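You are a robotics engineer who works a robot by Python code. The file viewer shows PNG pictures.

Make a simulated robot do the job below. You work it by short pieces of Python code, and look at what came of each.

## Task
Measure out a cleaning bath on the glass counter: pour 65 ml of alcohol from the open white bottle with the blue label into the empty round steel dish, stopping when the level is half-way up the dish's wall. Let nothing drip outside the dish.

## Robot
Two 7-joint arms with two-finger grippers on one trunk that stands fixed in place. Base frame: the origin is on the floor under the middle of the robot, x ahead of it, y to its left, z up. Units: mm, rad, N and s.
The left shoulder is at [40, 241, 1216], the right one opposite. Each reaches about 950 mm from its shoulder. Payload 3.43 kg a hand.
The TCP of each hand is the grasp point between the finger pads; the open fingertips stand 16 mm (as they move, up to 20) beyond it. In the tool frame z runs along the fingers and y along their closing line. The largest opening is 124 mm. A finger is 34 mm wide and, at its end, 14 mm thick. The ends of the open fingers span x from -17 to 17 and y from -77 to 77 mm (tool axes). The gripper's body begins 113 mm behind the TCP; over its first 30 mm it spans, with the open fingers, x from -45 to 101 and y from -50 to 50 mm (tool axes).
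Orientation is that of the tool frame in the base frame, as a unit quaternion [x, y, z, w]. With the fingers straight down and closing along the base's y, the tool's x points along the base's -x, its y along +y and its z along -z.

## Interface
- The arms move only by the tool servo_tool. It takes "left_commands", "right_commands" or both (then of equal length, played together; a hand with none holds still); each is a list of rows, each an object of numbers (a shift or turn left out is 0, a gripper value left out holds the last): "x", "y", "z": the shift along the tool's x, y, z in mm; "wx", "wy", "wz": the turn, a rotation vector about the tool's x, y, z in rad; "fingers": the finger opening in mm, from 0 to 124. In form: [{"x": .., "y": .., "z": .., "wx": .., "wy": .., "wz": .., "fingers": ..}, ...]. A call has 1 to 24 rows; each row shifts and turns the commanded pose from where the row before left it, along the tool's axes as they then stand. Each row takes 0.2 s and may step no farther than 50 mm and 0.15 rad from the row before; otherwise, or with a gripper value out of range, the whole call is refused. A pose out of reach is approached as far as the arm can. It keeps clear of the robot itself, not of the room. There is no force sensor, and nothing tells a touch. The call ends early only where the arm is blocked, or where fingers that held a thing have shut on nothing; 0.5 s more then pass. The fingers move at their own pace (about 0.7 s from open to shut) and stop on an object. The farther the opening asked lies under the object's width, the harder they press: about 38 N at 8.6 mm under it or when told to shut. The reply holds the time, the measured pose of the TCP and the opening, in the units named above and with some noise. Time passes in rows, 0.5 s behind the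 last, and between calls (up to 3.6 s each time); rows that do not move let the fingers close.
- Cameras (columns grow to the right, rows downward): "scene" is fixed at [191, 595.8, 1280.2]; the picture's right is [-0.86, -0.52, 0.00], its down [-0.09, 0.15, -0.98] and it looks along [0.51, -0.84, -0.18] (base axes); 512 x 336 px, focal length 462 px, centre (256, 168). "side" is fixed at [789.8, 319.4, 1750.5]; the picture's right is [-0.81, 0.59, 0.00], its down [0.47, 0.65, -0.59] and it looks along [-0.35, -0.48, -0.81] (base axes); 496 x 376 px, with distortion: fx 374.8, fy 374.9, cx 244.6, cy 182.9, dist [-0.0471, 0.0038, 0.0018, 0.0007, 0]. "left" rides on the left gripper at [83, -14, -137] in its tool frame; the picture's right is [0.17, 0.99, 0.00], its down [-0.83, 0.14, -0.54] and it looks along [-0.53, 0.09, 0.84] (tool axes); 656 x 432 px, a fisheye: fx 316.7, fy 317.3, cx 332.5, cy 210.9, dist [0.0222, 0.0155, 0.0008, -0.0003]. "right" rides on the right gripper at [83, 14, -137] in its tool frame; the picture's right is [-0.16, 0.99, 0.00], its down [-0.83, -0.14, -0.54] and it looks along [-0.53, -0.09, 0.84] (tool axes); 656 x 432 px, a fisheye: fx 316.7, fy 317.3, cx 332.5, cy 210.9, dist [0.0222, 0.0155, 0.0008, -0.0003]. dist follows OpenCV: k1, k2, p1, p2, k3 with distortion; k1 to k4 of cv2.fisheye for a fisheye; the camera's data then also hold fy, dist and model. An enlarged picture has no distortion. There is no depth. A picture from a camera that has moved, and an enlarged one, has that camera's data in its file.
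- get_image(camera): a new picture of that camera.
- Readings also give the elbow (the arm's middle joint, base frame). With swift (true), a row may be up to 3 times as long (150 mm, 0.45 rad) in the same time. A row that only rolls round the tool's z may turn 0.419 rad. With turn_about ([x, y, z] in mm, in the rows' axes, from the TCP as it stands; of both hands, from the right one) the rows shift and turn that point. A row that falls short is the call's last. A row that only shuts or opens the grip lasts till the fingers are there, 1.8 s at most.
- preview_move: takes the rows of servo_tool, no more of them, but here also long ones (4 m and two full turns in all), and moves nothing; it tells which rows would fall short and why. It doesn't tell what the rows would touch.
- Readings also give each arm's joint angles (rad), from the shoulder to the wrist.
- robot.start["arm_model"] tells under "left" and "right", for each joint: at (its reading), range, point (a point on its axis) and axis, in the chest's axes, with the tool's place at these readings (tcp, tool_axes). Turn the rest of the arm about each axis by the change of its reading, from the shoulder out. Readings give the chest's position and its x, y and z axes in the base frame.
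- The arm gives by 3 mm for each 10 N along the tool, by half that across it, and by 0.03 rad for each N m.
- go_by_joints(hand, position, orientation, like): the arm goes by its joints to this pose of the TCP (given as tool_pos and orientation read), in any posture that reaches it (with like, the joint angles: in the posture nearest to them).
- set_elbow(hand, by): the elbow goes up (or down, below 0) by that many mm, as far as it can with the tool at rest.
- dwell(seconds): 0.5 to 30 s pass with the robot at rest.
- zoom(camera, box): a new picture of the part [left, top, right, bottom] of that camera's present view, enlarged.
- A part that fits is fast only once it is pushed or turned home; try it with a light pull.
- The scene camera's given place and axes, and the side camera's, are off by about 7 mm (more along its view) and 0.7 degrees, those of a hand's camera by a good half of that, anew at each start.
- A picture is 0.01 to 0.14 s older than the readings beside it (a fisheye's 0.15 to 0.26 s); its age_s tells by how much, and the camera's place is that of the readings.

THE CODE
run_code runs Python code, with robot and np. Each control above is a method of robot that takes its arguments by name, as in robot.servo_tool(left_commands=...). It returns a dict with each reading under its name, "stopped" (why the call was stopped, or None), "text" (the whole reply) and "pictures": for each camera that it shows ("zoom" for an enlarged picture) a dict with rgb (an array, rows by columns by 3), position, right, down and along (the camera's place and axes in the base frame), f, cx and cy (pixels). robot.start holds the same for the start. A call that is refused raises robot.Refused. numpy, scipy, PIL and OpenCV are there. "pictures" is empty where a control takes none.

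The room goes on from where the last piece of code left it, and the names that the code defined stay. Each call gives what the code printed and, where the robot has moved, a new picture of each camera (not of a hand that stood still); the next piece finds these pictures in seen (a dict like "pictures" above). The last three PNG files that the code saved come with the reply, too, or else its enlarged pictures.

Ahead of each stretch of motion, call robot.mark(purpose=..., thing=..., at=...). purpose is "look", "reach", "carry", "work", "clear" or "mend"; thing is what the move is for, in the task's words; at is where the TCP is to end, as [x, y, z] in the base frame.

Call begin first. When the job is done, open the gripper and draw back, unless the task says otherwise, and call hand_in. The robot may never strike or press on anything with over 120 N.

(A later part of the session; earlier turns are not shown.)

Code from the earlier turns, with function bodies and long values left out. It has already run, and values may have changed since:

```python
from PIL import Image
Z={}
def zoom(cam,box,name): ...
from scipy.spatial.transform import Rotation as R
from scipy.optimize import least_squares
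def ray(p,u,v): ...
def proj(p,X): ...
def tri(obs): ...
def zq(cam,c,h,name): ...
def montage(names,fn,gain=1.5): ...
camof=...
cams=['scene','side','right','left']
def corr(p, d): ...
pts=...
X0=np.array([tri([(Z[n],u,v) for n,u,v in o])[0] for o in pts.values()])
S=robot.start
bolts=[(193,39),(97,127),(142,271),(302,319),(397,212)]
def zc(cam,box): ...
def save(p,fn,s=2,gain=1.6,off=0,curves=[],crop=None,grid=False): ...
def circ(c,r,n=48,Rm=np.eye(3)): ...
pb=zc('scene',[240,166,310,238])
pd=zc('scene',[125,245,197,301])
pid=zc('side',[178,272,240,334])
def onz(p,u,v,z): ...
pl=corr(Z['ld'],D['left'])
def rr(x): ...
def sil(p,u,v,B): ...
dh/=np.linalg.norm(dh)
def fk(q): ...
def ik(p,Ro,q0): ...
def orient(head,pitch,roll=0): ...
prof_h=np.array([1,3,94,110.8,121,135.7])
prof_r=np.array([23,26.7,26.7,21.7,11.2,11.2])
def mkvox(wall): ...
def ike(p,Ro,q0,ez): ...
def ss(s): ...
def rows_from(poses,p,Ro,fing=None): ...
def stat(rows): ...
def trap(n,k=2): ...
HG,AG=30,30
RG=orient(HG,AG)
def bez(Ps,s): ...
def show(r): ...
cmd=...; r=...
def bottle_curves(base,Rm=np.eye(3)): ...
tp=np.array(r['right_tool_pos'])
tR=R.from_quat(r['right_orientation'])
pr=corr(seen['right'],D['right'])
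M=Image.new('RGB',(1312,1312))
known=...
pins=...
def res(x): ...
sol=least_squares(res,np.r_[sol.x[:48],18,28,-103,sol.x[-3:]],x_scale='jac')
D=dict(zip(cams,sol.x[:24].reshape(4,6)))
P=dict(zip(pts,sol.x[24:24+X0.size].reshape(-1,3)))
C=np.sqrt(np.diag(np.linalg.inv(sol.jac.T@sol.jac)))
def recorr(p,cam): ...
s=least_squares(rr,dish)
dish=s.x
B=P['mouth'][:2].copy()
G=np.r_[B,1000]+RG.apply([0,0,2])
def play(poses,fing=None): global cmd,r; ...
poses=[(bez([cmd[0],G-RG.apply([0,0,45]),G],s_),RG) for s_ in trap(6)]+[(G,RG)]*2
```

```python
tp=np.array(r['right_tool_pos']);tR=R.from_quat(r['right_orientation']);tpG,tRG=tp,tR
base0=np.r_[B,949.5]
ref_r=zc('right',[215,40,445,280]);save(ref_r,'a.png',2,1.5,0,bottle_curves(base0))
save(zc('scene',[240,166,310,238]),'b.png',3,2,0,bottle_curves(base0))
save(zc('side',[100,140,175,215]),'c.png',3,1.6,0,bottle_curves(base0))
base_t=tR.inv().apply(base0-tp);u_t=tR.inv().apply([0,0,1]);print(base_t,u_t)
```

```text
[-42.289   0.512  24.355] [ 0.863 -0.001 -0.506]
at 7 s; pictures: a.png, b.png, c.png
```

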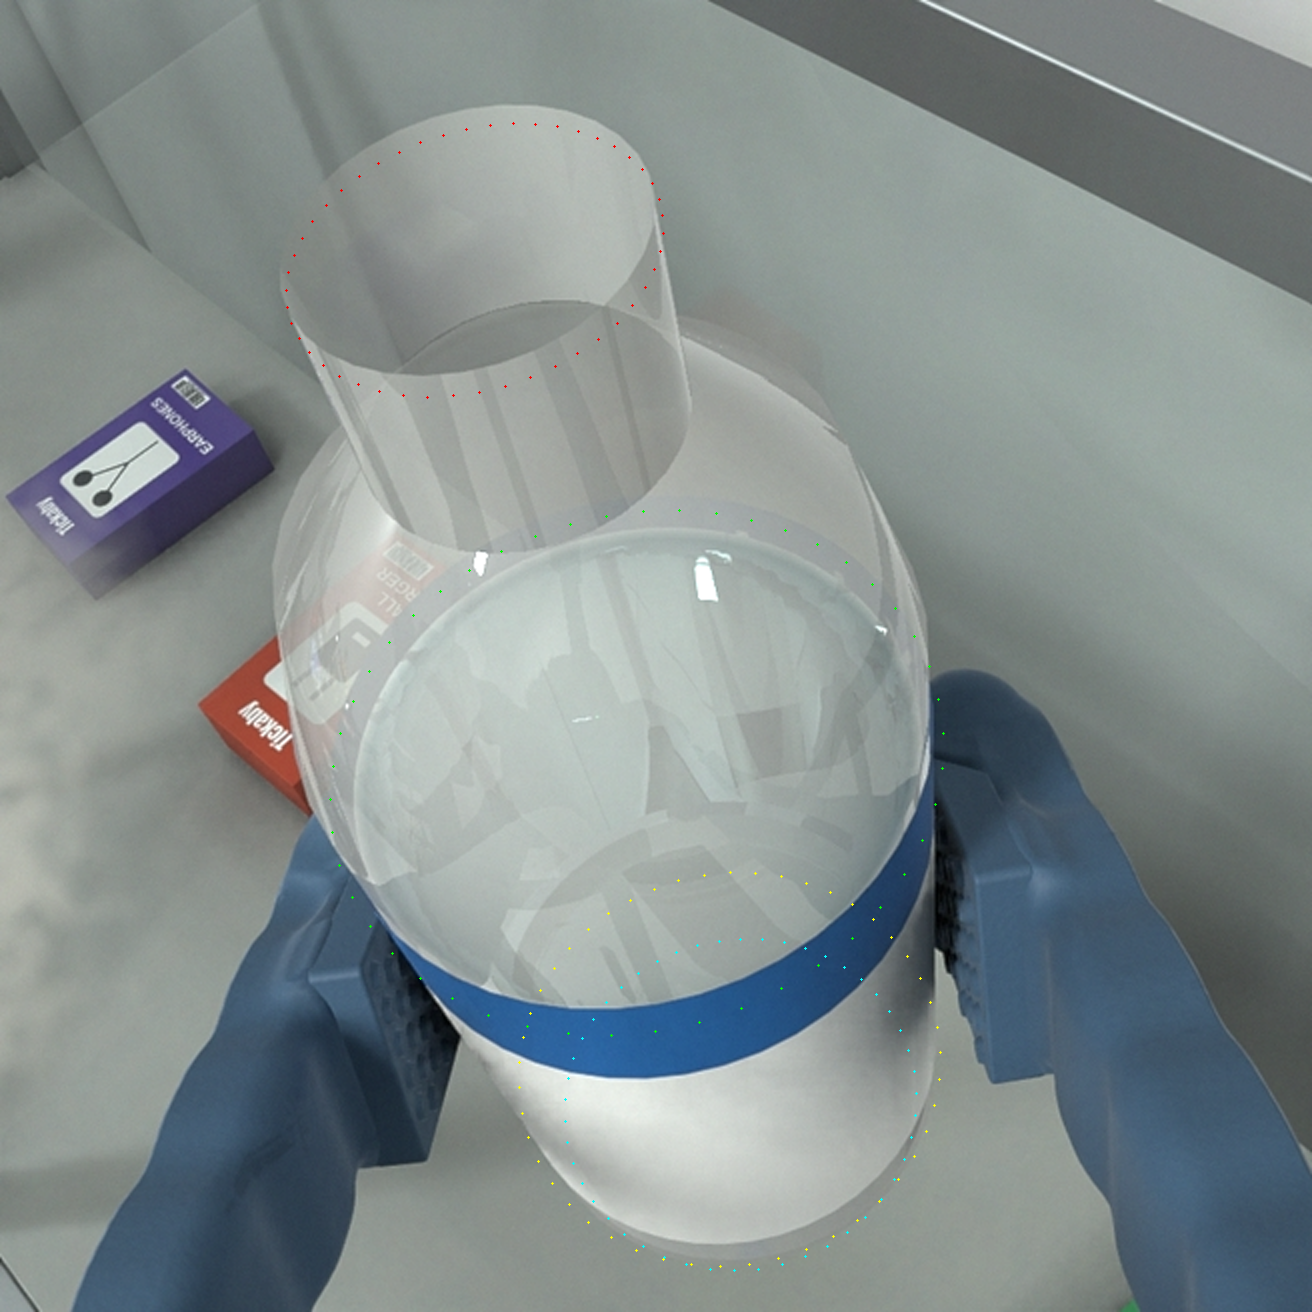

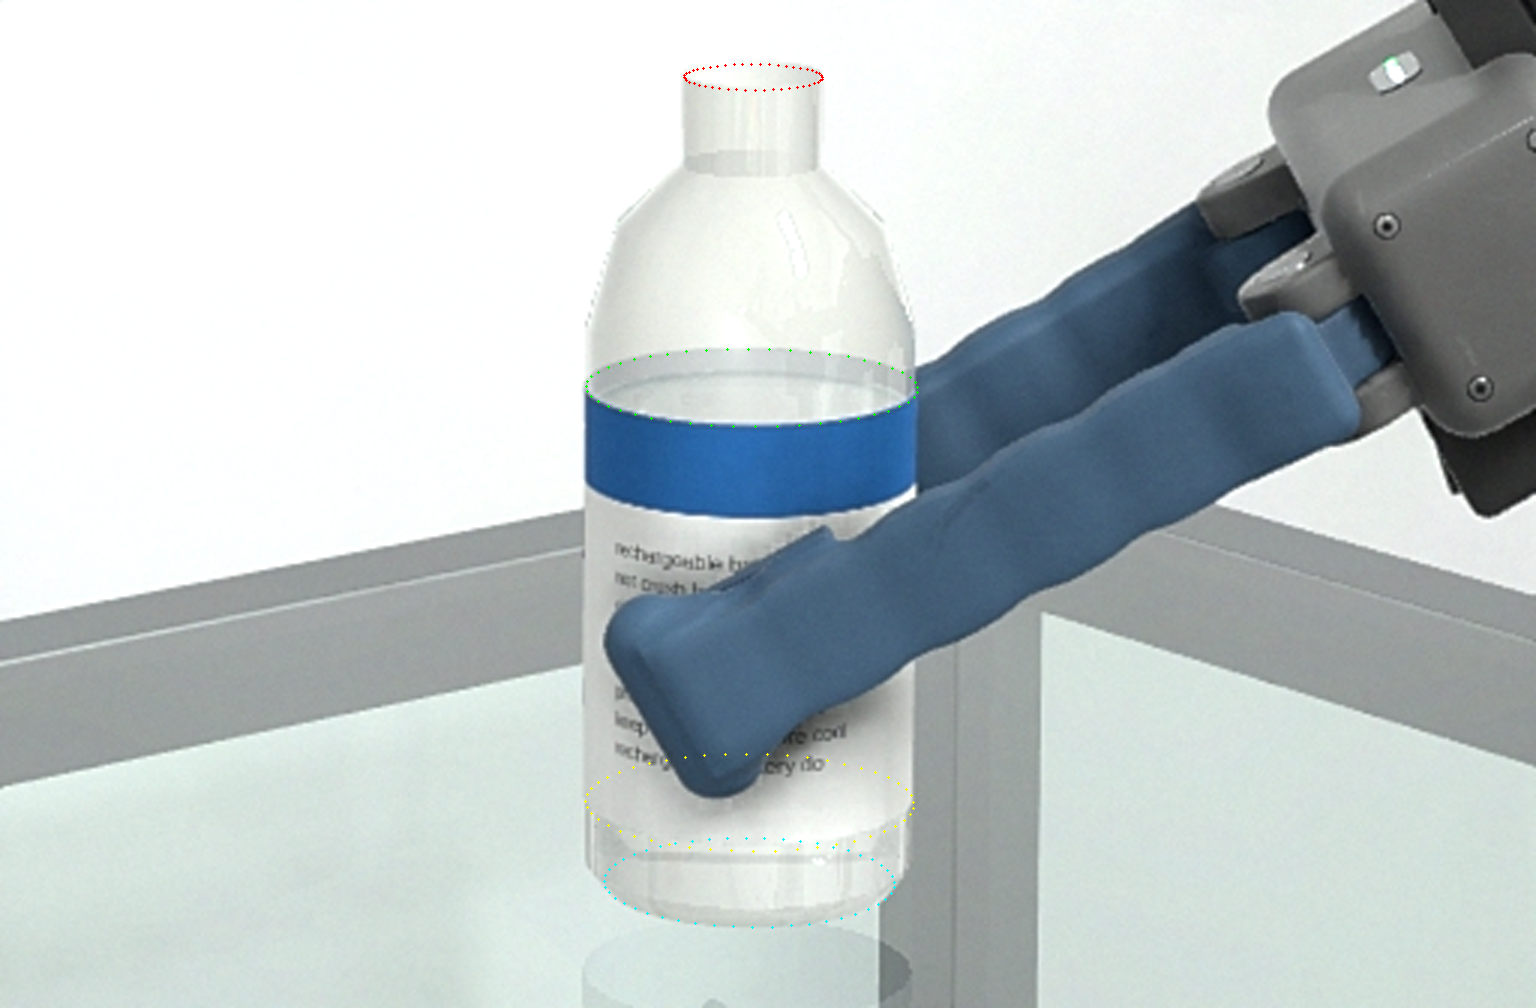

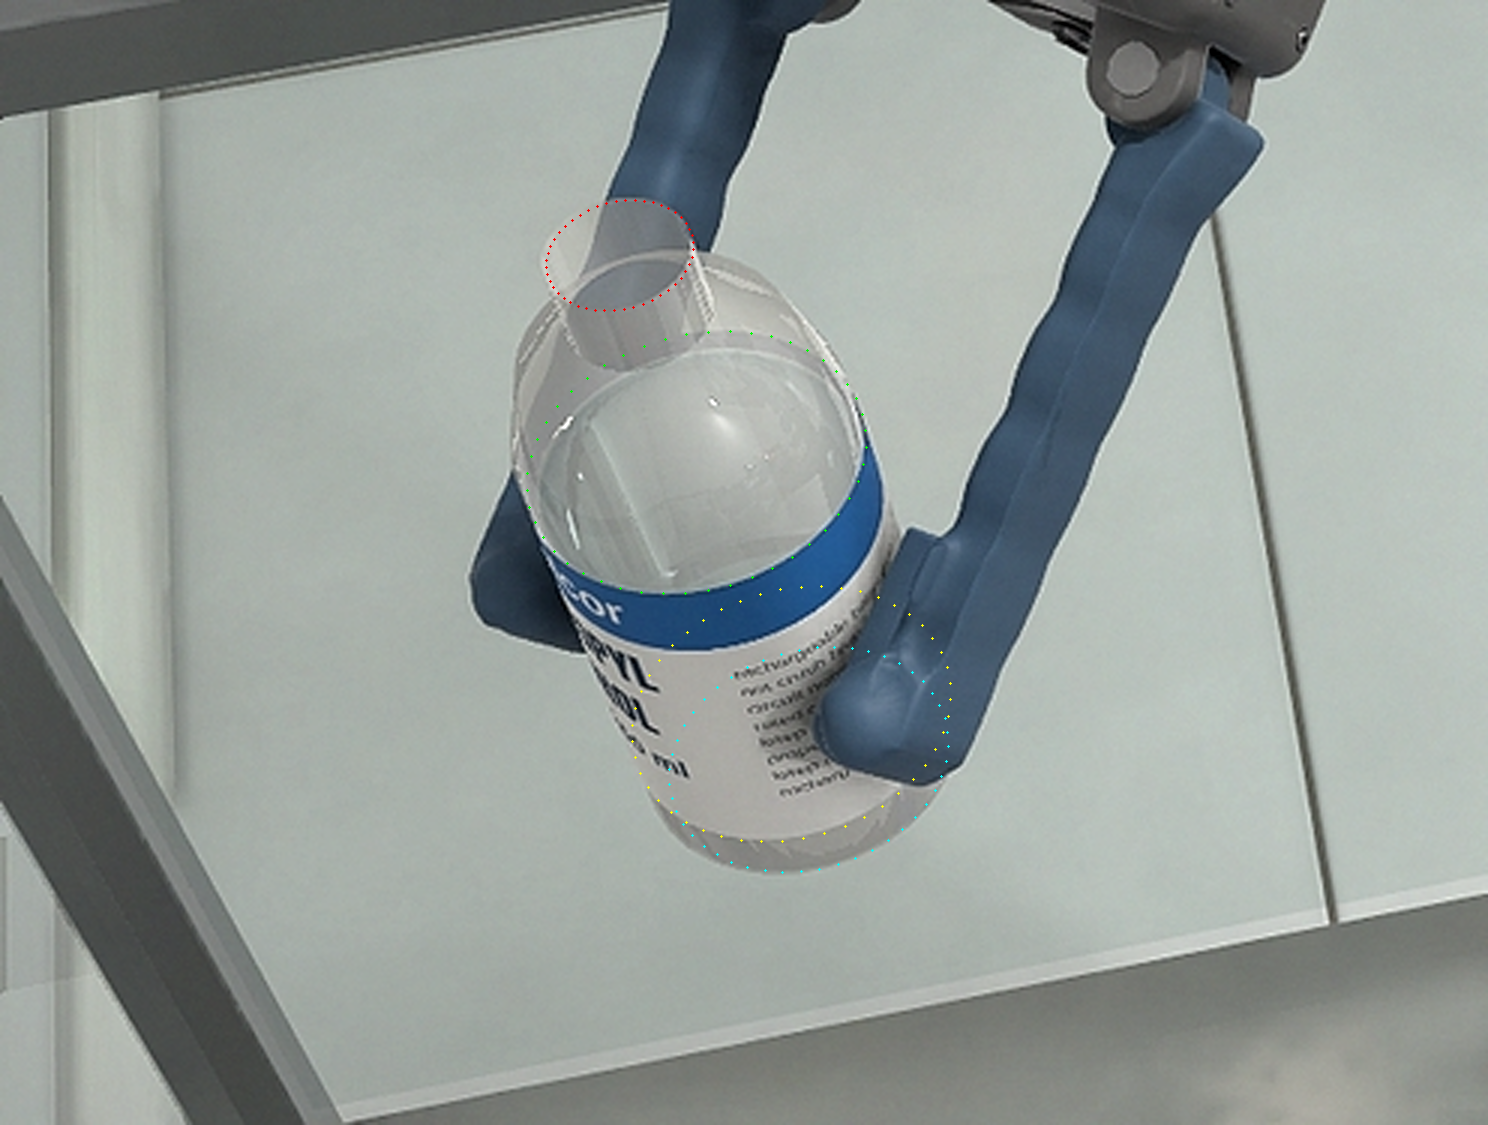

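```python
from scipy.optimize import brentq
base_t=np.array([-42.0,0.3,24.8]);mouth_t=base_t+135.7*u_t
HP=38;DC=dish[:2].copy()
def tilt(Ro): return np.degrees(np.arccos(Ro.apply(u_t)[2]))
def lip_off(Ro):
    u=Ro.apply(u_t);dn=-(np.array([0,0,1.])-u*u[2]);dn/=np.linalg.norm(dn);return Ro.apply(mouth_t)+11.2*dn
def pour_pose(th,back=12):
    rho=brentq(lambda x:tilt(orient(HP,30,-x))-th,3,130);Ro=orient(HP,30,-rho)
    u=Ro.apply(u_t);d=u[:2]/np.linalg.norm(u[:2]);lo=lip_off(Ro)
    z=np.interp(th,[0,50,62,75,90],[1035,1028,1020,1014,1016])
    return np.r_[DC-back*d-lo[:2],z],Ro
e1=np.cross([0,1,0],u_t);e1/=np.linalg.norm(e1);Mb=np.stack([e1,np.cross(u_t,e1),u_t],1)
botP=np.vstack([circ(base_t+u_t*h,np.interp(h,prof_h,prof_r),36,Mb) for h in np.linspace(0,135.7,40)])
finP=np.array([[x,y*sg,z] for x in(-17,0,17) for sg in(-1,1) for z in np.linspace(-110,19,14) for y in(27,np.interp(z,[-110,19],[54,44]))]+[[x,y,z] for x in(-45,101) for y in(-50,50) for z in(-113,-143)])
rimP=circ([*DC,dish[2]],dish[3],72);capP=circ(P['cap'],14,24)
from scipy.spatial.distance import cdist
def clear(p,Ro):
    b=p+Ro.apply(botP);f=p+Ro.apply(finP)
    return np.round([b[:,2].min()-949.5,f[:,2].min()-949.5,cdist(b,rimP).min(),cdist(f,rimP).min(),cdist(np.vstack([b,f]),capP).min()],0)
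for th in(50,62,70,75,80,84,88):
    p,Ro=pour_pose(th);print(th,p.round(1),'lip',(p+lip_off(Ro)).round(1),clear(p,Ro))
pE,RE=pour_pose(62);rhoE=np.degrees((orient(HP,30).inv()*RE).as_rotvec()[2])
carry=[]
for s_ in trap(20,3):
    carry.append((bez([G,G+[0,0,75],pE+[-15,-150,35],pE],s_),orient(HG+(HP-HG)*ss((s_-.08)/.5),30,rhoE*ss((s_-.35)/.65))))
q=np.array(r['right_joint angles'])
for p,Ro in carry:
    q=ik(p,Ro,q);print(p.round(),round(tilt(Ro)),clear(p,Ro),q)
print(stat(rows_from(carry,*cmd)))
print(robot.preview_move(right_commands=rows_from(carry+[pour_pose(t) for t in(75,82,90)],*cmd))['text'])
```

```text
50 [ 764.3   10.8 1028. ] lip [ 704.8   54.1 1075.4] [29. 29. 36. 15. 43.]
62 [ 775.2   12.3 1020. ] lip [ 705.3   55.  1051.1] [26. 20. 30. 20. 31.]
70 [ 781.2   15.6 1016.3] lip [ 705.7   55.6 1035.7] [26. 18. 23. 27. 24.]
75 [ 784.3   18.8 1014. ] lip [ 705.9   56.1 1025.8] [27. 17. 18. 31. 21.]
80 [ 786.8   22.7 1014.7] lip [ 706.1   56.6 1018.9] [31. 16. 15. 35. 21.]
84 [ 788.4   26.5 1015.2] lip [ 706.3   57.  1013.3] [35. 16. 13. 38. 21.]
88 [ 789.5   30.8 1015.7] lip [ 706.5   57.5 1007.7] [38. 16. 10. 40. 23.]
[ 675. -295. 1002.] 0 [  4.  29. 291. 268. 316.] [ 1.094  1.154 -1.216  1.787 -2.063  0.564  0.027]
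[ 676. -294. 1008.] 0 [ 10.  35. 290. 268. 316.] [ 1.105  1.155 -1.214  1.791 -2.062  0.578  0.025]
[ 677. -292. 1017.] 0 [ 18.  43. 287. 266. 315.] [ 1.121  1.151 -1.211  1.795 -2.066  0.6    0.027]
[ 680. -286. 1026.] 0 [ 28.  53. 281. 261. 310.] [ 1.143  1.138 -1.209  1.792 -2.062  0.626  0.017]
[ 685. -277. 1034.] 0 [ 36.  60. 272. 254. 303.] [ 1.165  1.117 -1.21   1.781 -2.046  0.647 -0.008]
[ 690. -265. 1040.] 0 [ 42.  67. 260. 244. 293.] [ 1.185  1.089 -1.212  1.762 -2.025  0.666 -0.041]
[ 697. -251. 1045.] 0 [ 46.  71. 247. 232. 280.] [ 1.204  1.054 -1.216  1.739 -2.005  0.682 -0.074]
[ 704. -235. 1048.] 1 [ 50.  74. 231. 218. 266.] [ 1.222  1.015 -1.222  1.712 -1.99   0.695 -0.111]
[ 711. -217. 1050.] 3 [ 51.  74. 216. 201. 249.] [ 1.244  0.971 -1.237  1.683 -1.984  0.702 -0.184]
[ 720. -198. 1051.] 9 [ 50.  71. 200. 182. 230.] [ 1.269  0.924 -1.262  1.654 -1.989  0.701 -0.281]
[ 728. -176. 1050.] 15 [ 48.  66. 183. 162. 209.] [ 1.296  0.875 -1.295  1.626 -2.011  0.694 -0.386]
[ 736. -154. 1049.] 23 [ 45.  59. 164. 141. 187.] [ 1.324  0.823 -1.334  1.6   -2.051  0.683 -0.486]
[ 744. -130. 1046.] 32 [ 43.  53. 142. 120. 164.] [ 1.353  0.768 -1.378  1.57  -2.091  0.668 -0.591]
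[ 751. -105. 1043.] 40 [ 41.  46. 119.  99. 139.] [ 1.381  0.711 -1.423  1.537 -2.13   0.649 -0.693]
[ 758.  -80. 1039.] 48 [ 39.  40.  95.  80. 114.] [ 1.405  0.65  -1.468  1.499 -2.168  0.631 -0.782]
[ 765.  -54. 1034.] 54 [37. 34. 72. 62. 88.] [ 1.424  0.588 -1.507  1.459 -2.205  0.614 -0.85 ]
[ 770.  -28. 1029.] 59 [33. 29. 52. 45. 63.] [ 1.435  0.523 -1.536  1.415 -2.244  0.603 -0.891]
[ 773.   -8. 1025.] 61 [30. 25. 40. 33. 46.] [ 1.436  0.475 -1.549  1.381 -2.274  0.599 -0.899]
[ 775.    6. 1022.] 62 [27. 22. 33. 24. 35.] [ 1.433  0.442 -1.552  1.358 -2.295  0.6   -0.893]
[ 775.   12. 1020.] 62 [26. 20. 30. 20. 31.] [ 1.431  0.426 -1.552  1.347 -2.306  0.602 -0.886]
(np.float64(27.392709821077766), np.float64(0.17136003016511403))
every row is in reach
at 7 s; pictures: scene, side
```

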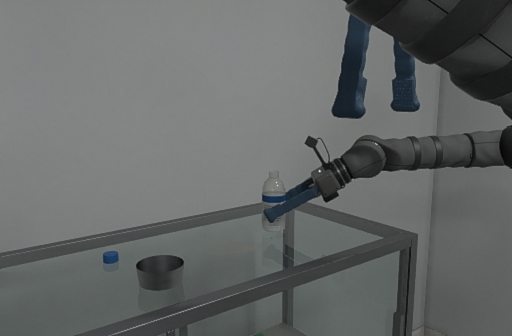

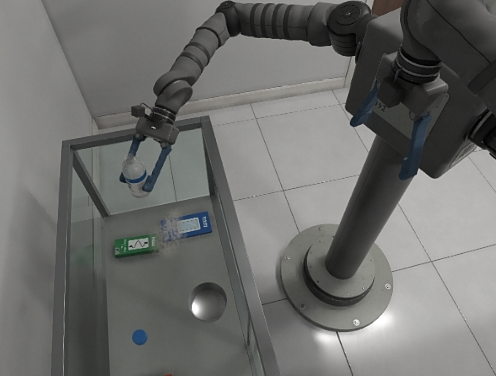

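```python
pE,RE=pour_pose(50);rhoE=np.degrees((orient(HP,30).inv()*RE).as_rotvec()[2])
carry=[];n=22
for i,s_ in enumerate(trap(n,4)):
    t_=(i+1)/n
    carry.append((bez([G,G+[0,0,75],pE+[0,-150,25],pE],s_),orient(HG+(HP-HG)*ss((s_-.08)/.5),30,rhoE*ss((t_-.42)/.58))))
print(np.min([clear(*c) for c in carry[4:]],0),[round(tilt(c[1])) for c in carry])
robot.mark(purpose='carry',thing='open white bottle with the blue label',at=pE.tolist())
play(carry)
def state():
    tp=np.array(r['right_tool_pos']);tR=R.from_quat(r['right_orientation']);print('tilt',tilt(tR),'lip',tp+lip_off(tR));return tp,tR
def dishc(): return [circ([*DC,dish[2]],dish[3]),circ([*DC,(dish[2]+dish[6])/2],(dish[3]+dish[7])/2)]
tp,tR=state();bc=bottle_curves(tp+tR.apply(base_t),tR.as_matrix()@Mb)
save(zc('right',[215,40,445,280]),'a.png',2,1.5,0,bc)
save(zc('scene',[100,185,220,300]),'b.png',3,2,0,bc[:2]+dishc())
save(zc('side',[135,225,245,335]),'c.png',3,1.6,0,bc[:2]+dishc())
```

```text
[29. 29. 36. 15. 43.] [0, 0, 0, 0, 0, 0, 0, 0, 0, 1, 3, 6, 11, 16, 22, 27, 33, 39, 43, 47, 49, 50]
steps [25.273  0.12 ]
{'stopped': None, 'clock': 12.2, 'right_tool_pos': [763.3, 12.3, 1027.2], 'right_orientation': [0.577, 0.647, 0.492, 0.087], 'right_finger_gap': 52.4, 'right_joint angles': [1.422, 0.45, -1.527, 1.408, -2.354, 0.646, -0.609], 'right_elbow': [380.4, -373.9, 1165.6], "right joints allow a turn about the tool's z of": [4.363, -3.665]}
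cmd [ 764.33   10.8  1028.  ] err [-1.03  1.5  -0.8 ] [0.186 0.135 0.037]
tilt 49.842964504762534 lip [ 703.747   55.436 1074.843]
at 12 s; pictures: scene, right, side, a.png, b.png, c.png
```

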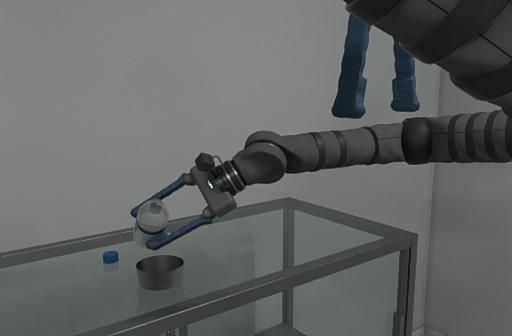

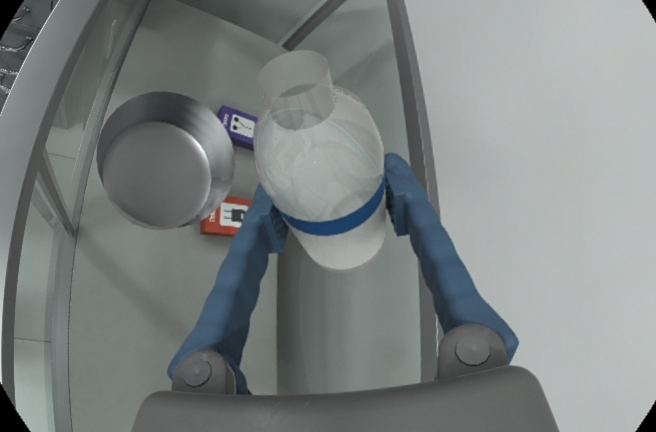

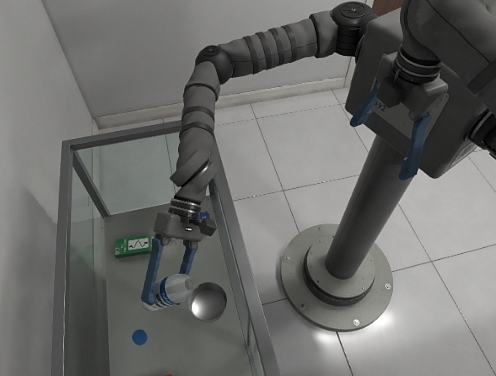

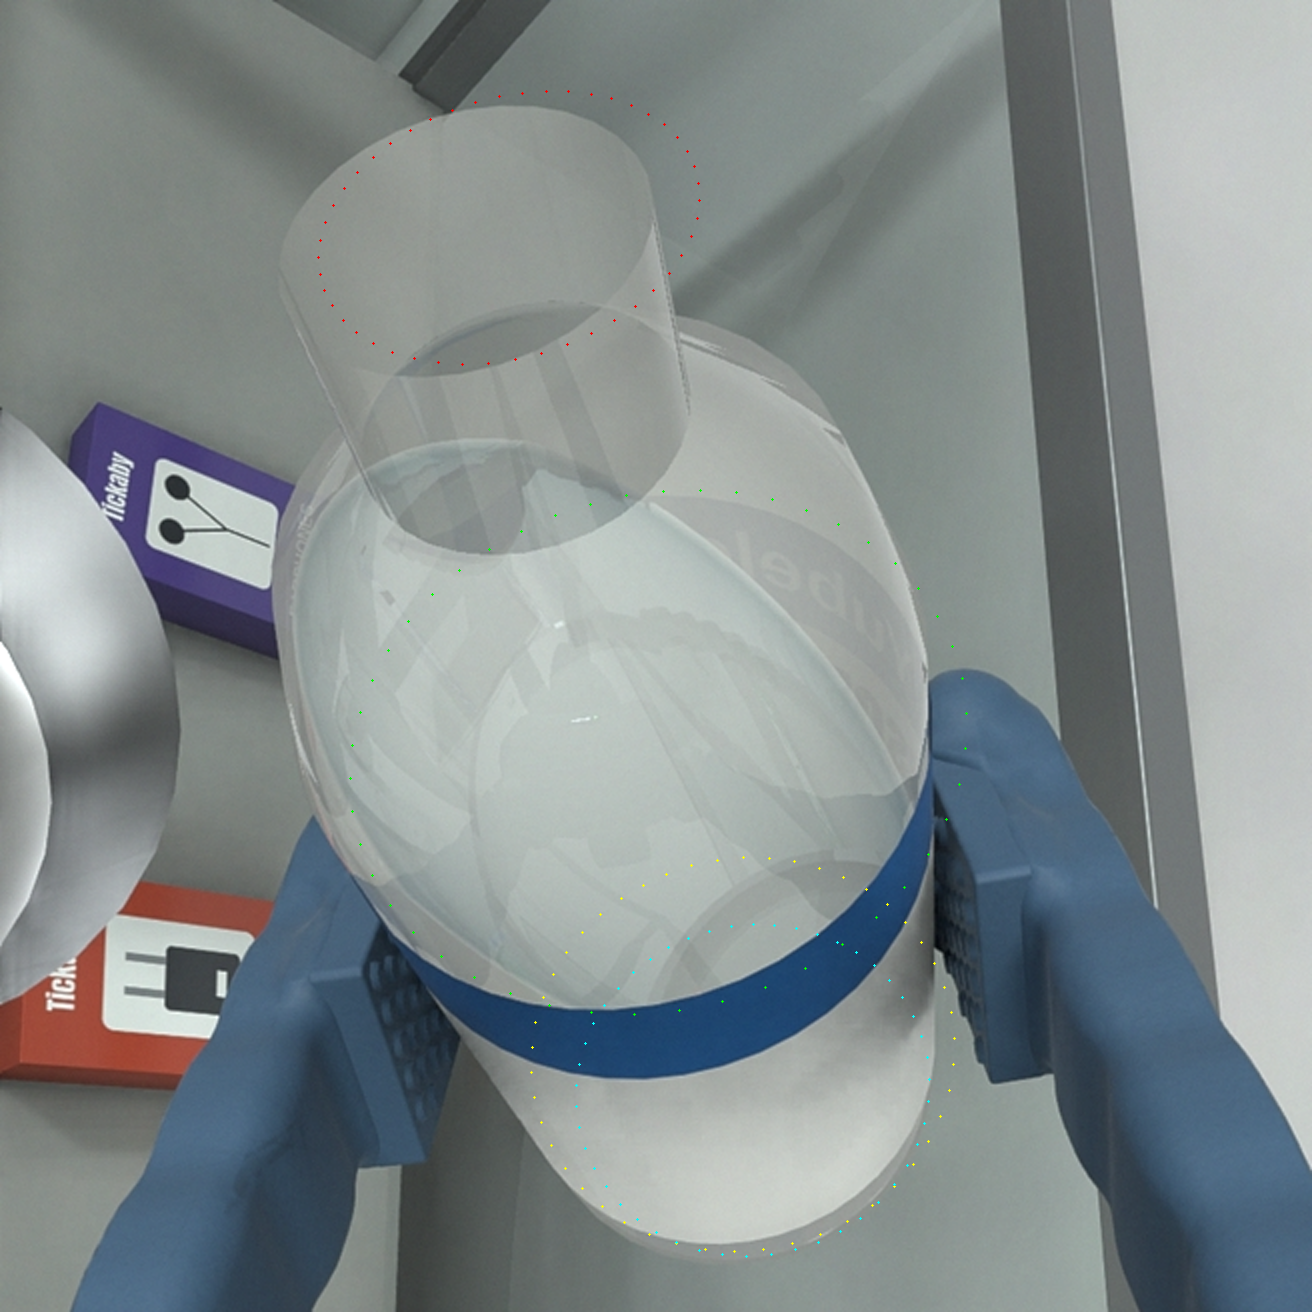

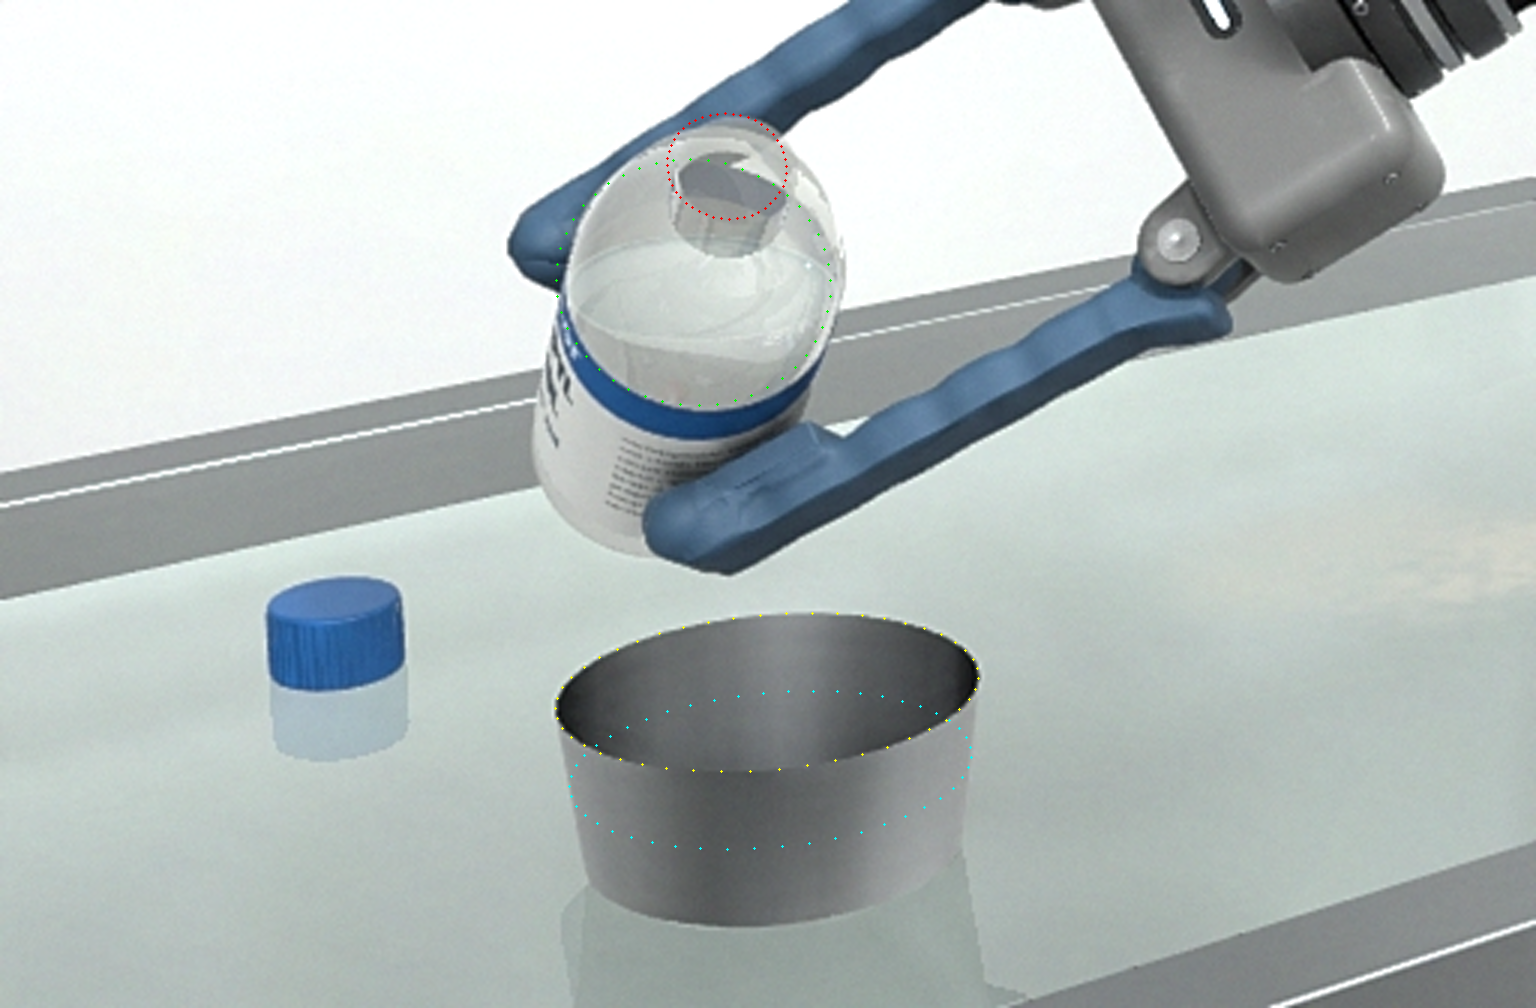

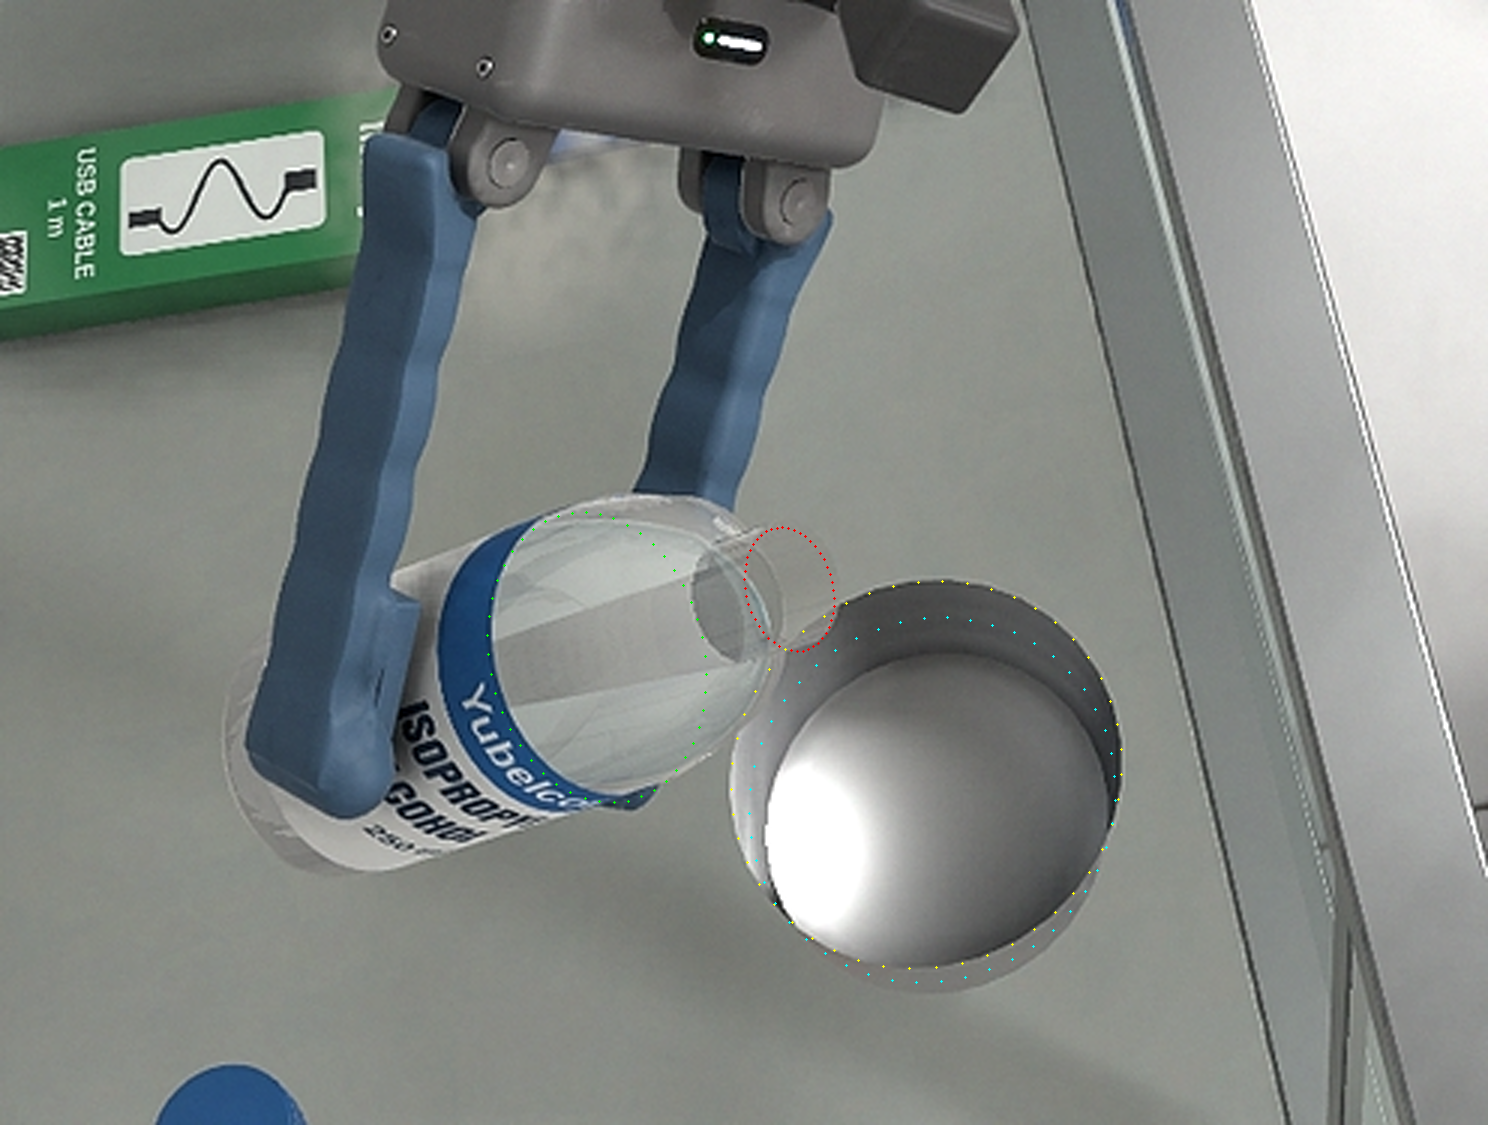

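```python
empty_r=zc('right',[88,82,245,239]);Image.fromarray(empty_r['rgb']).save('empty.jpg')
robot.mark(purpose='work',thing='pour alcohol into the round steel dish',at=pour_pose(72)[0].tolist())
ths=[52,55.5,59.5,63,66,68.3,70,71.2,72]
play([pour_pose(t) for t in ths])
def look():
    global Lr,Ls,Li
    tp,tR=state();bc=bottle_curves(tp+tR.apply(base_t),tR.as_matrix()@Mb)
    Lr=zc('right',[110,15,350,255]);Ls=zc('scene',[122,232,198,292]);Li=zc('side',[172,268,240,330])
    save(Lr,'a.png',2,1.5,0,dishc());save(Ls,'b.png',3,2,0,dishc());save(Li,'c.png',3,1.6,0,dishc())
look()
```

```text
steps [4.492 0.085]
{'stopped': None, 'clock': 14.5, 'right_tool_pos': [781.5, 17.4, 1013.4], 'right_orientation': [0.41, 0.763, 0.457, 0.201], 'right_finger_gap': 52.4, 'right_joint angles': [1.51, 0.396, -1.695, 1.304, -2.239, 0.506, -1.012], 'right_elbow': [390.7, -353.3, 1189.4], "right joints allow a turn about the tool's z of": [4.887, -3.316]}
cmd [ 782.508   16.786 1015.385] err [-1.008  0.614 -1.985] [ 0.084 -0.     0.116]
tilt 71.8705620511058 lip [ 704.826   56.453 1029.951]
at 15 s; pictures: scene, right, side, a.png, b.png, c.png
```

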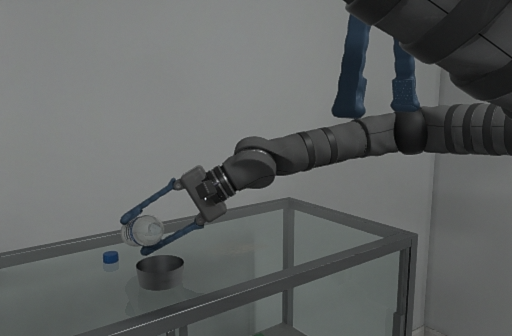

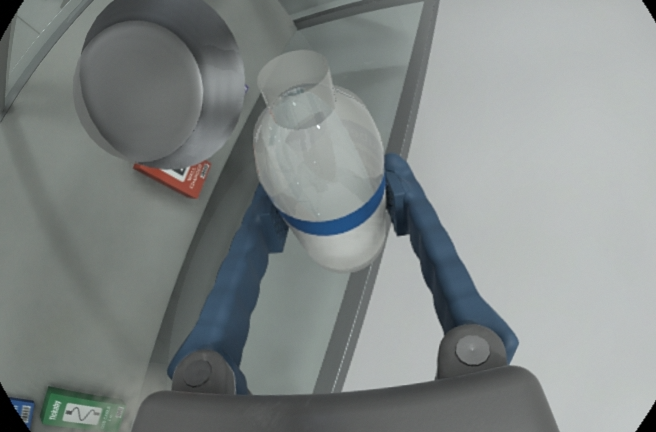

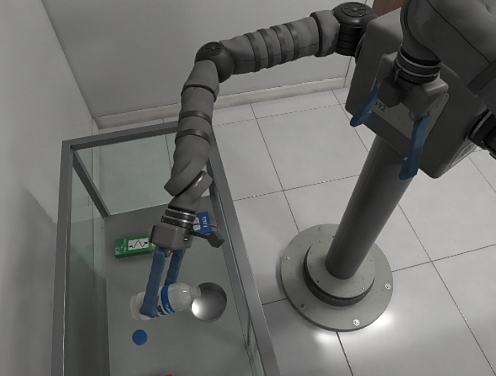

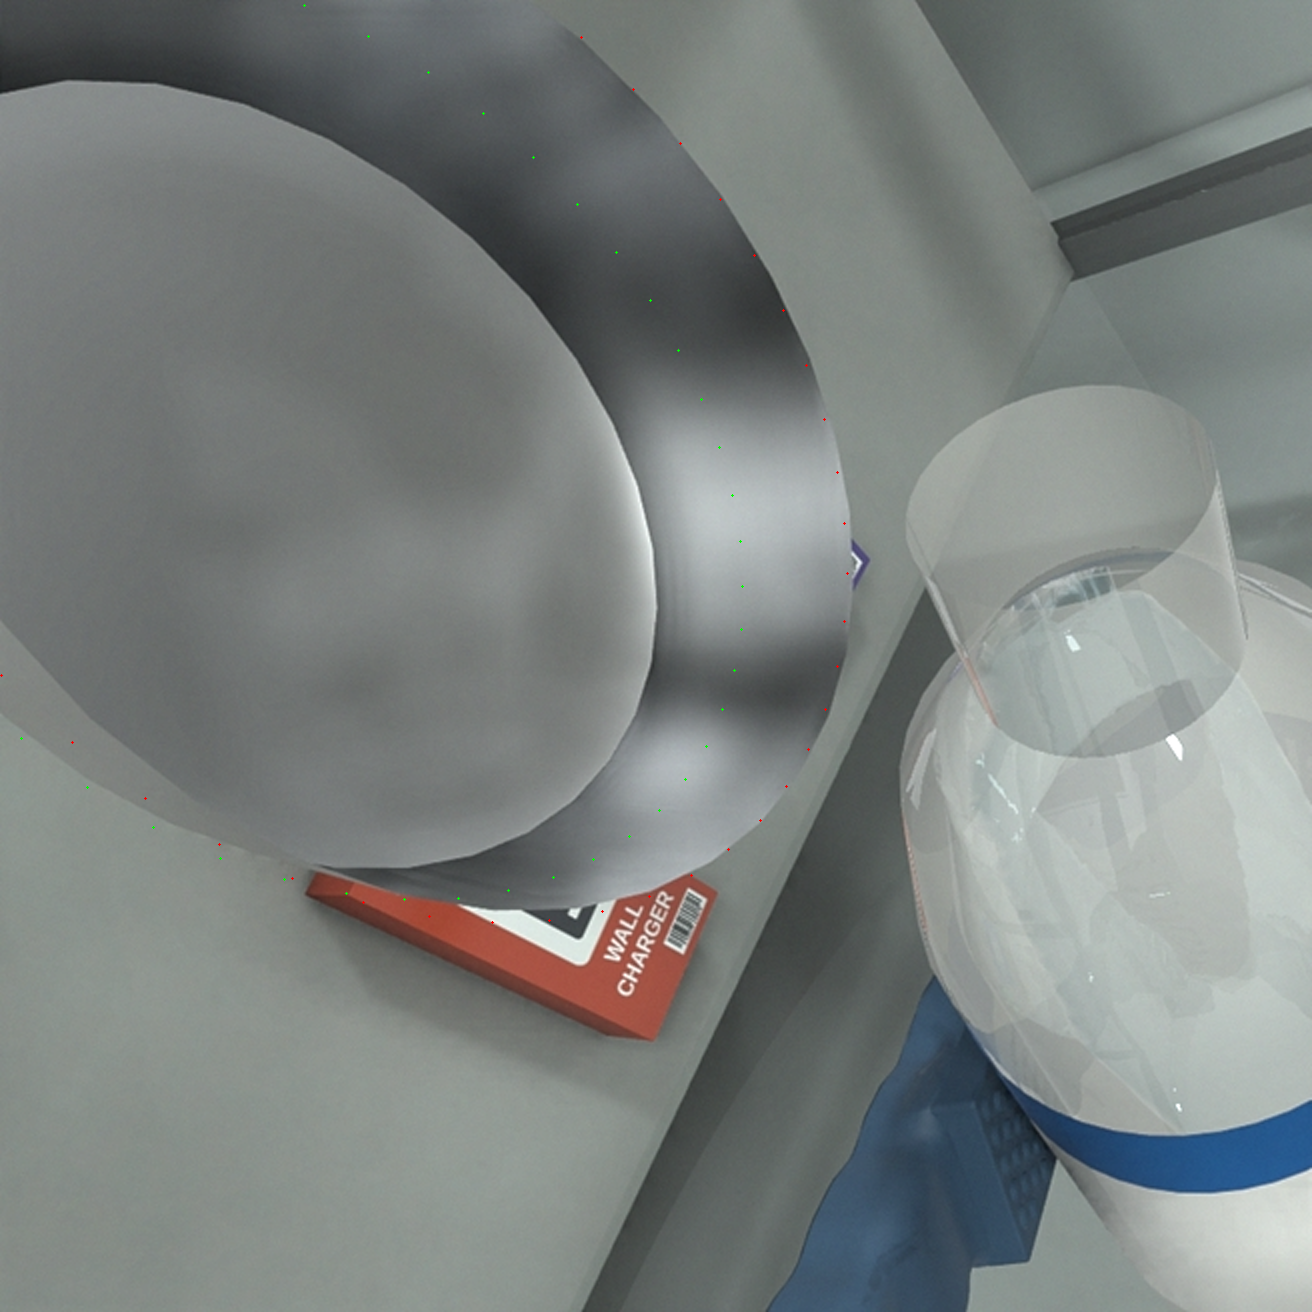

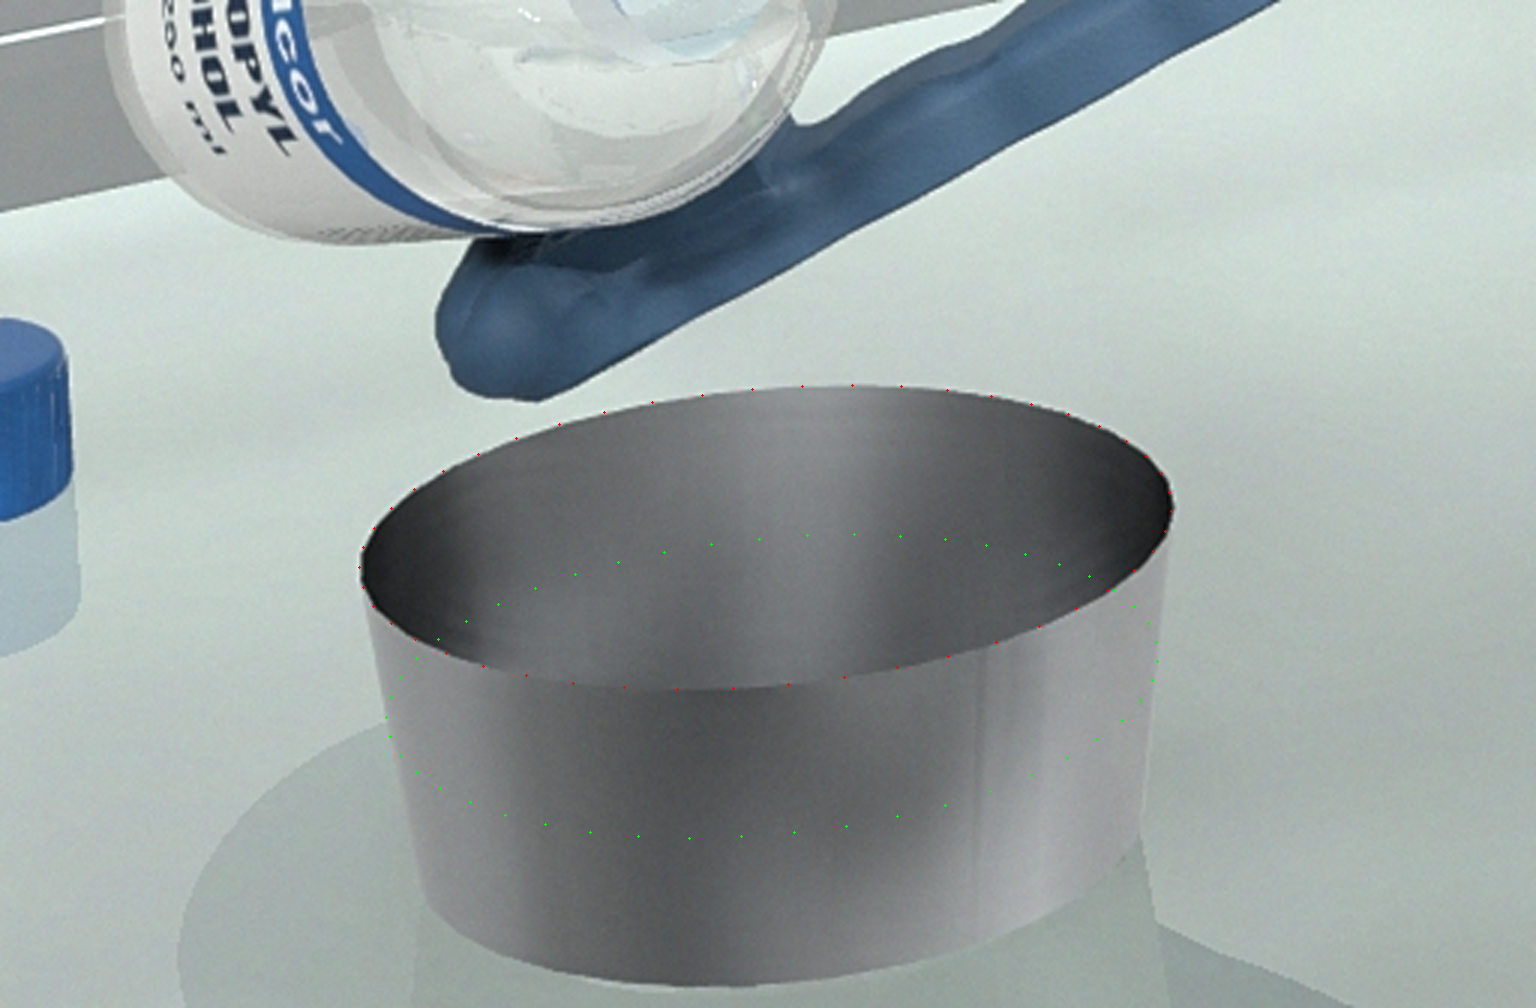

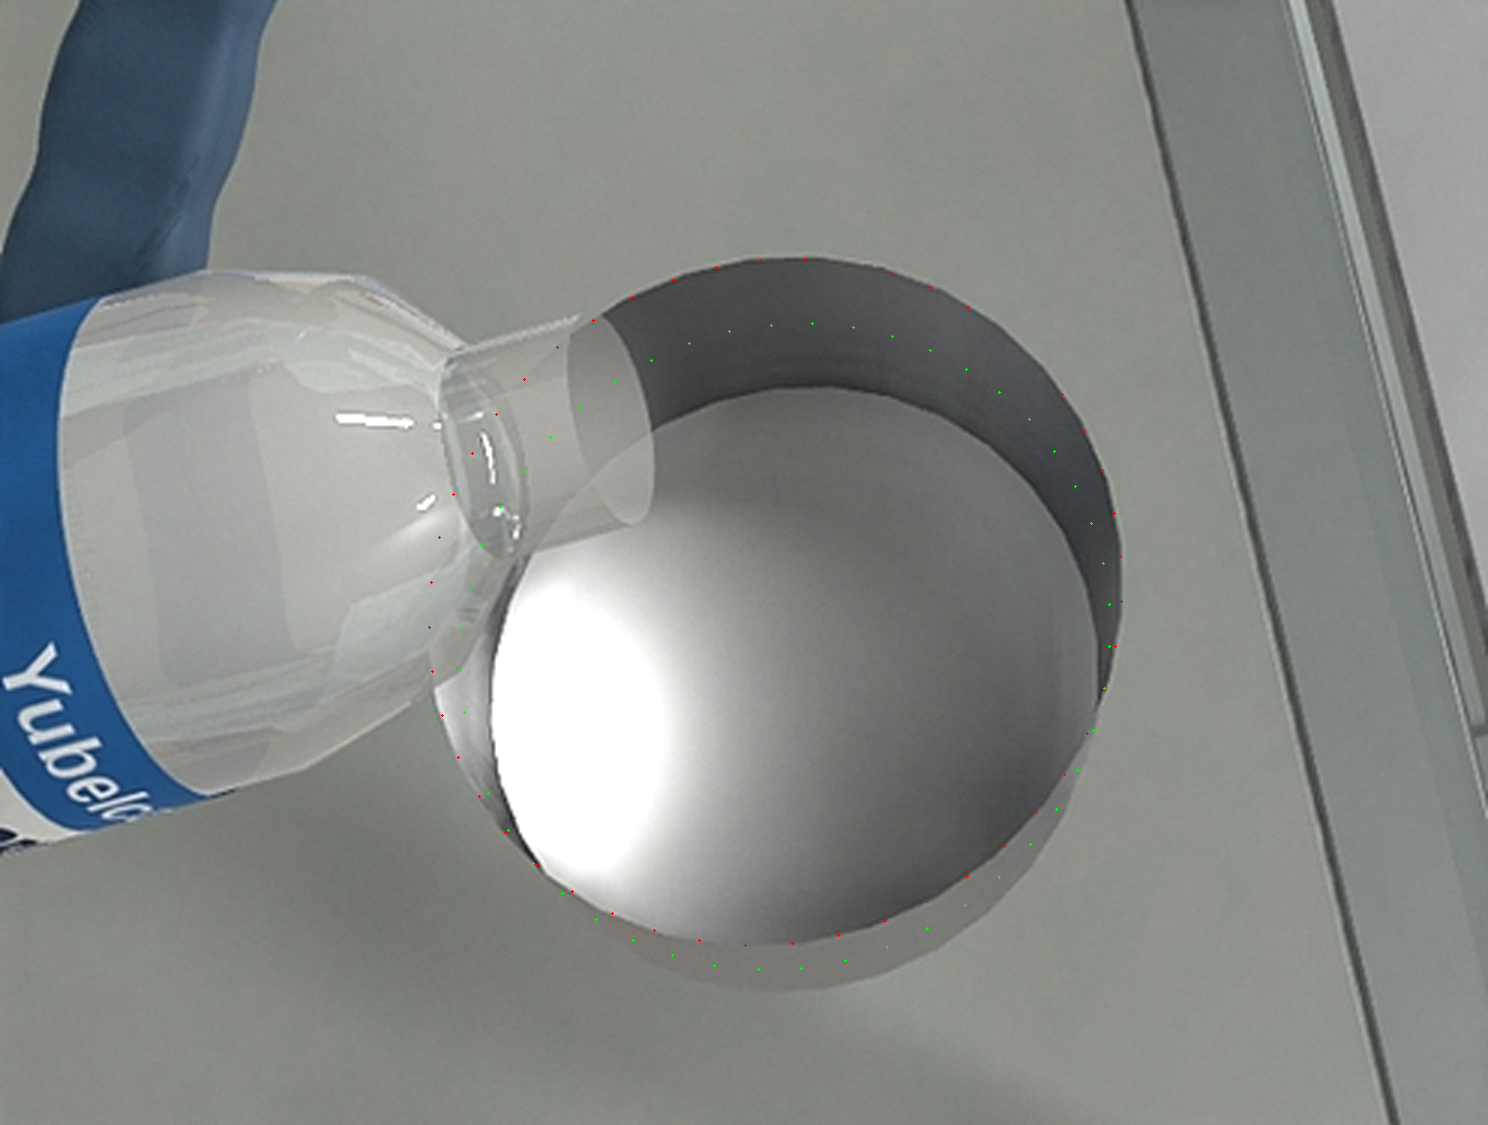

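```python
Ls0,Li0=Ls,Li
Ll0=zc('left',[280,262,335,317])
def look():
    global Lr,Ls,Li,Ll
    tp,tR=state()
    Ls=zc('scene',[122,232,198,292]);Li=zc('side',[172,268,240,330]);Lr=zc('right',[70,0,340,170]);Ll=zc('left',[280,262,335,317])
    save(Lr,'a.png',2,1.5,0,dishc());save(Ls,'b.png',3,2,0,dishc());save(Li,'c.png',3,1.6,0,dishc())
robot.mark(purpose='work',thing='pour alcohol into the round steel dish',at=pour_pose(81)[0].tolist())
ths=[72.7,73.6,74.5,75.3,76,76.7,77.4,78,78.6,79.1,79.6,80.1,80.6,81]
play([pour_pose(t) for t in ths]);look()
```

```text
steps [0.906 0.02 ]
{'stopped': None, 'clock': 18.1, 'right_tool_pos': [786.0, 24.2, 1012.9], 'right_orientation': [0.331, 0.8, 0.437, 0.246], 'right_finger_gap': 52.4, 'right_joint angles': [1.545, 0.367, -1.763, 1.271, -2.213, 0.454, -1.159], 'right_elbow': [394.0, -347.0, 1197.5], "right joints allow a turn about the tool's z of": [5.236, -3.142]}
cmd [ 787.269   23.6   1014.8  ] err [-1.269  0.6   -1.9  ] [-0.176  0.106  0.363]
tilt 80.75292381950018 lip [ 704.922   57.297 1015.947]
at 20 s; pictures: scene, right, side, a.png, b.png, c.png
```

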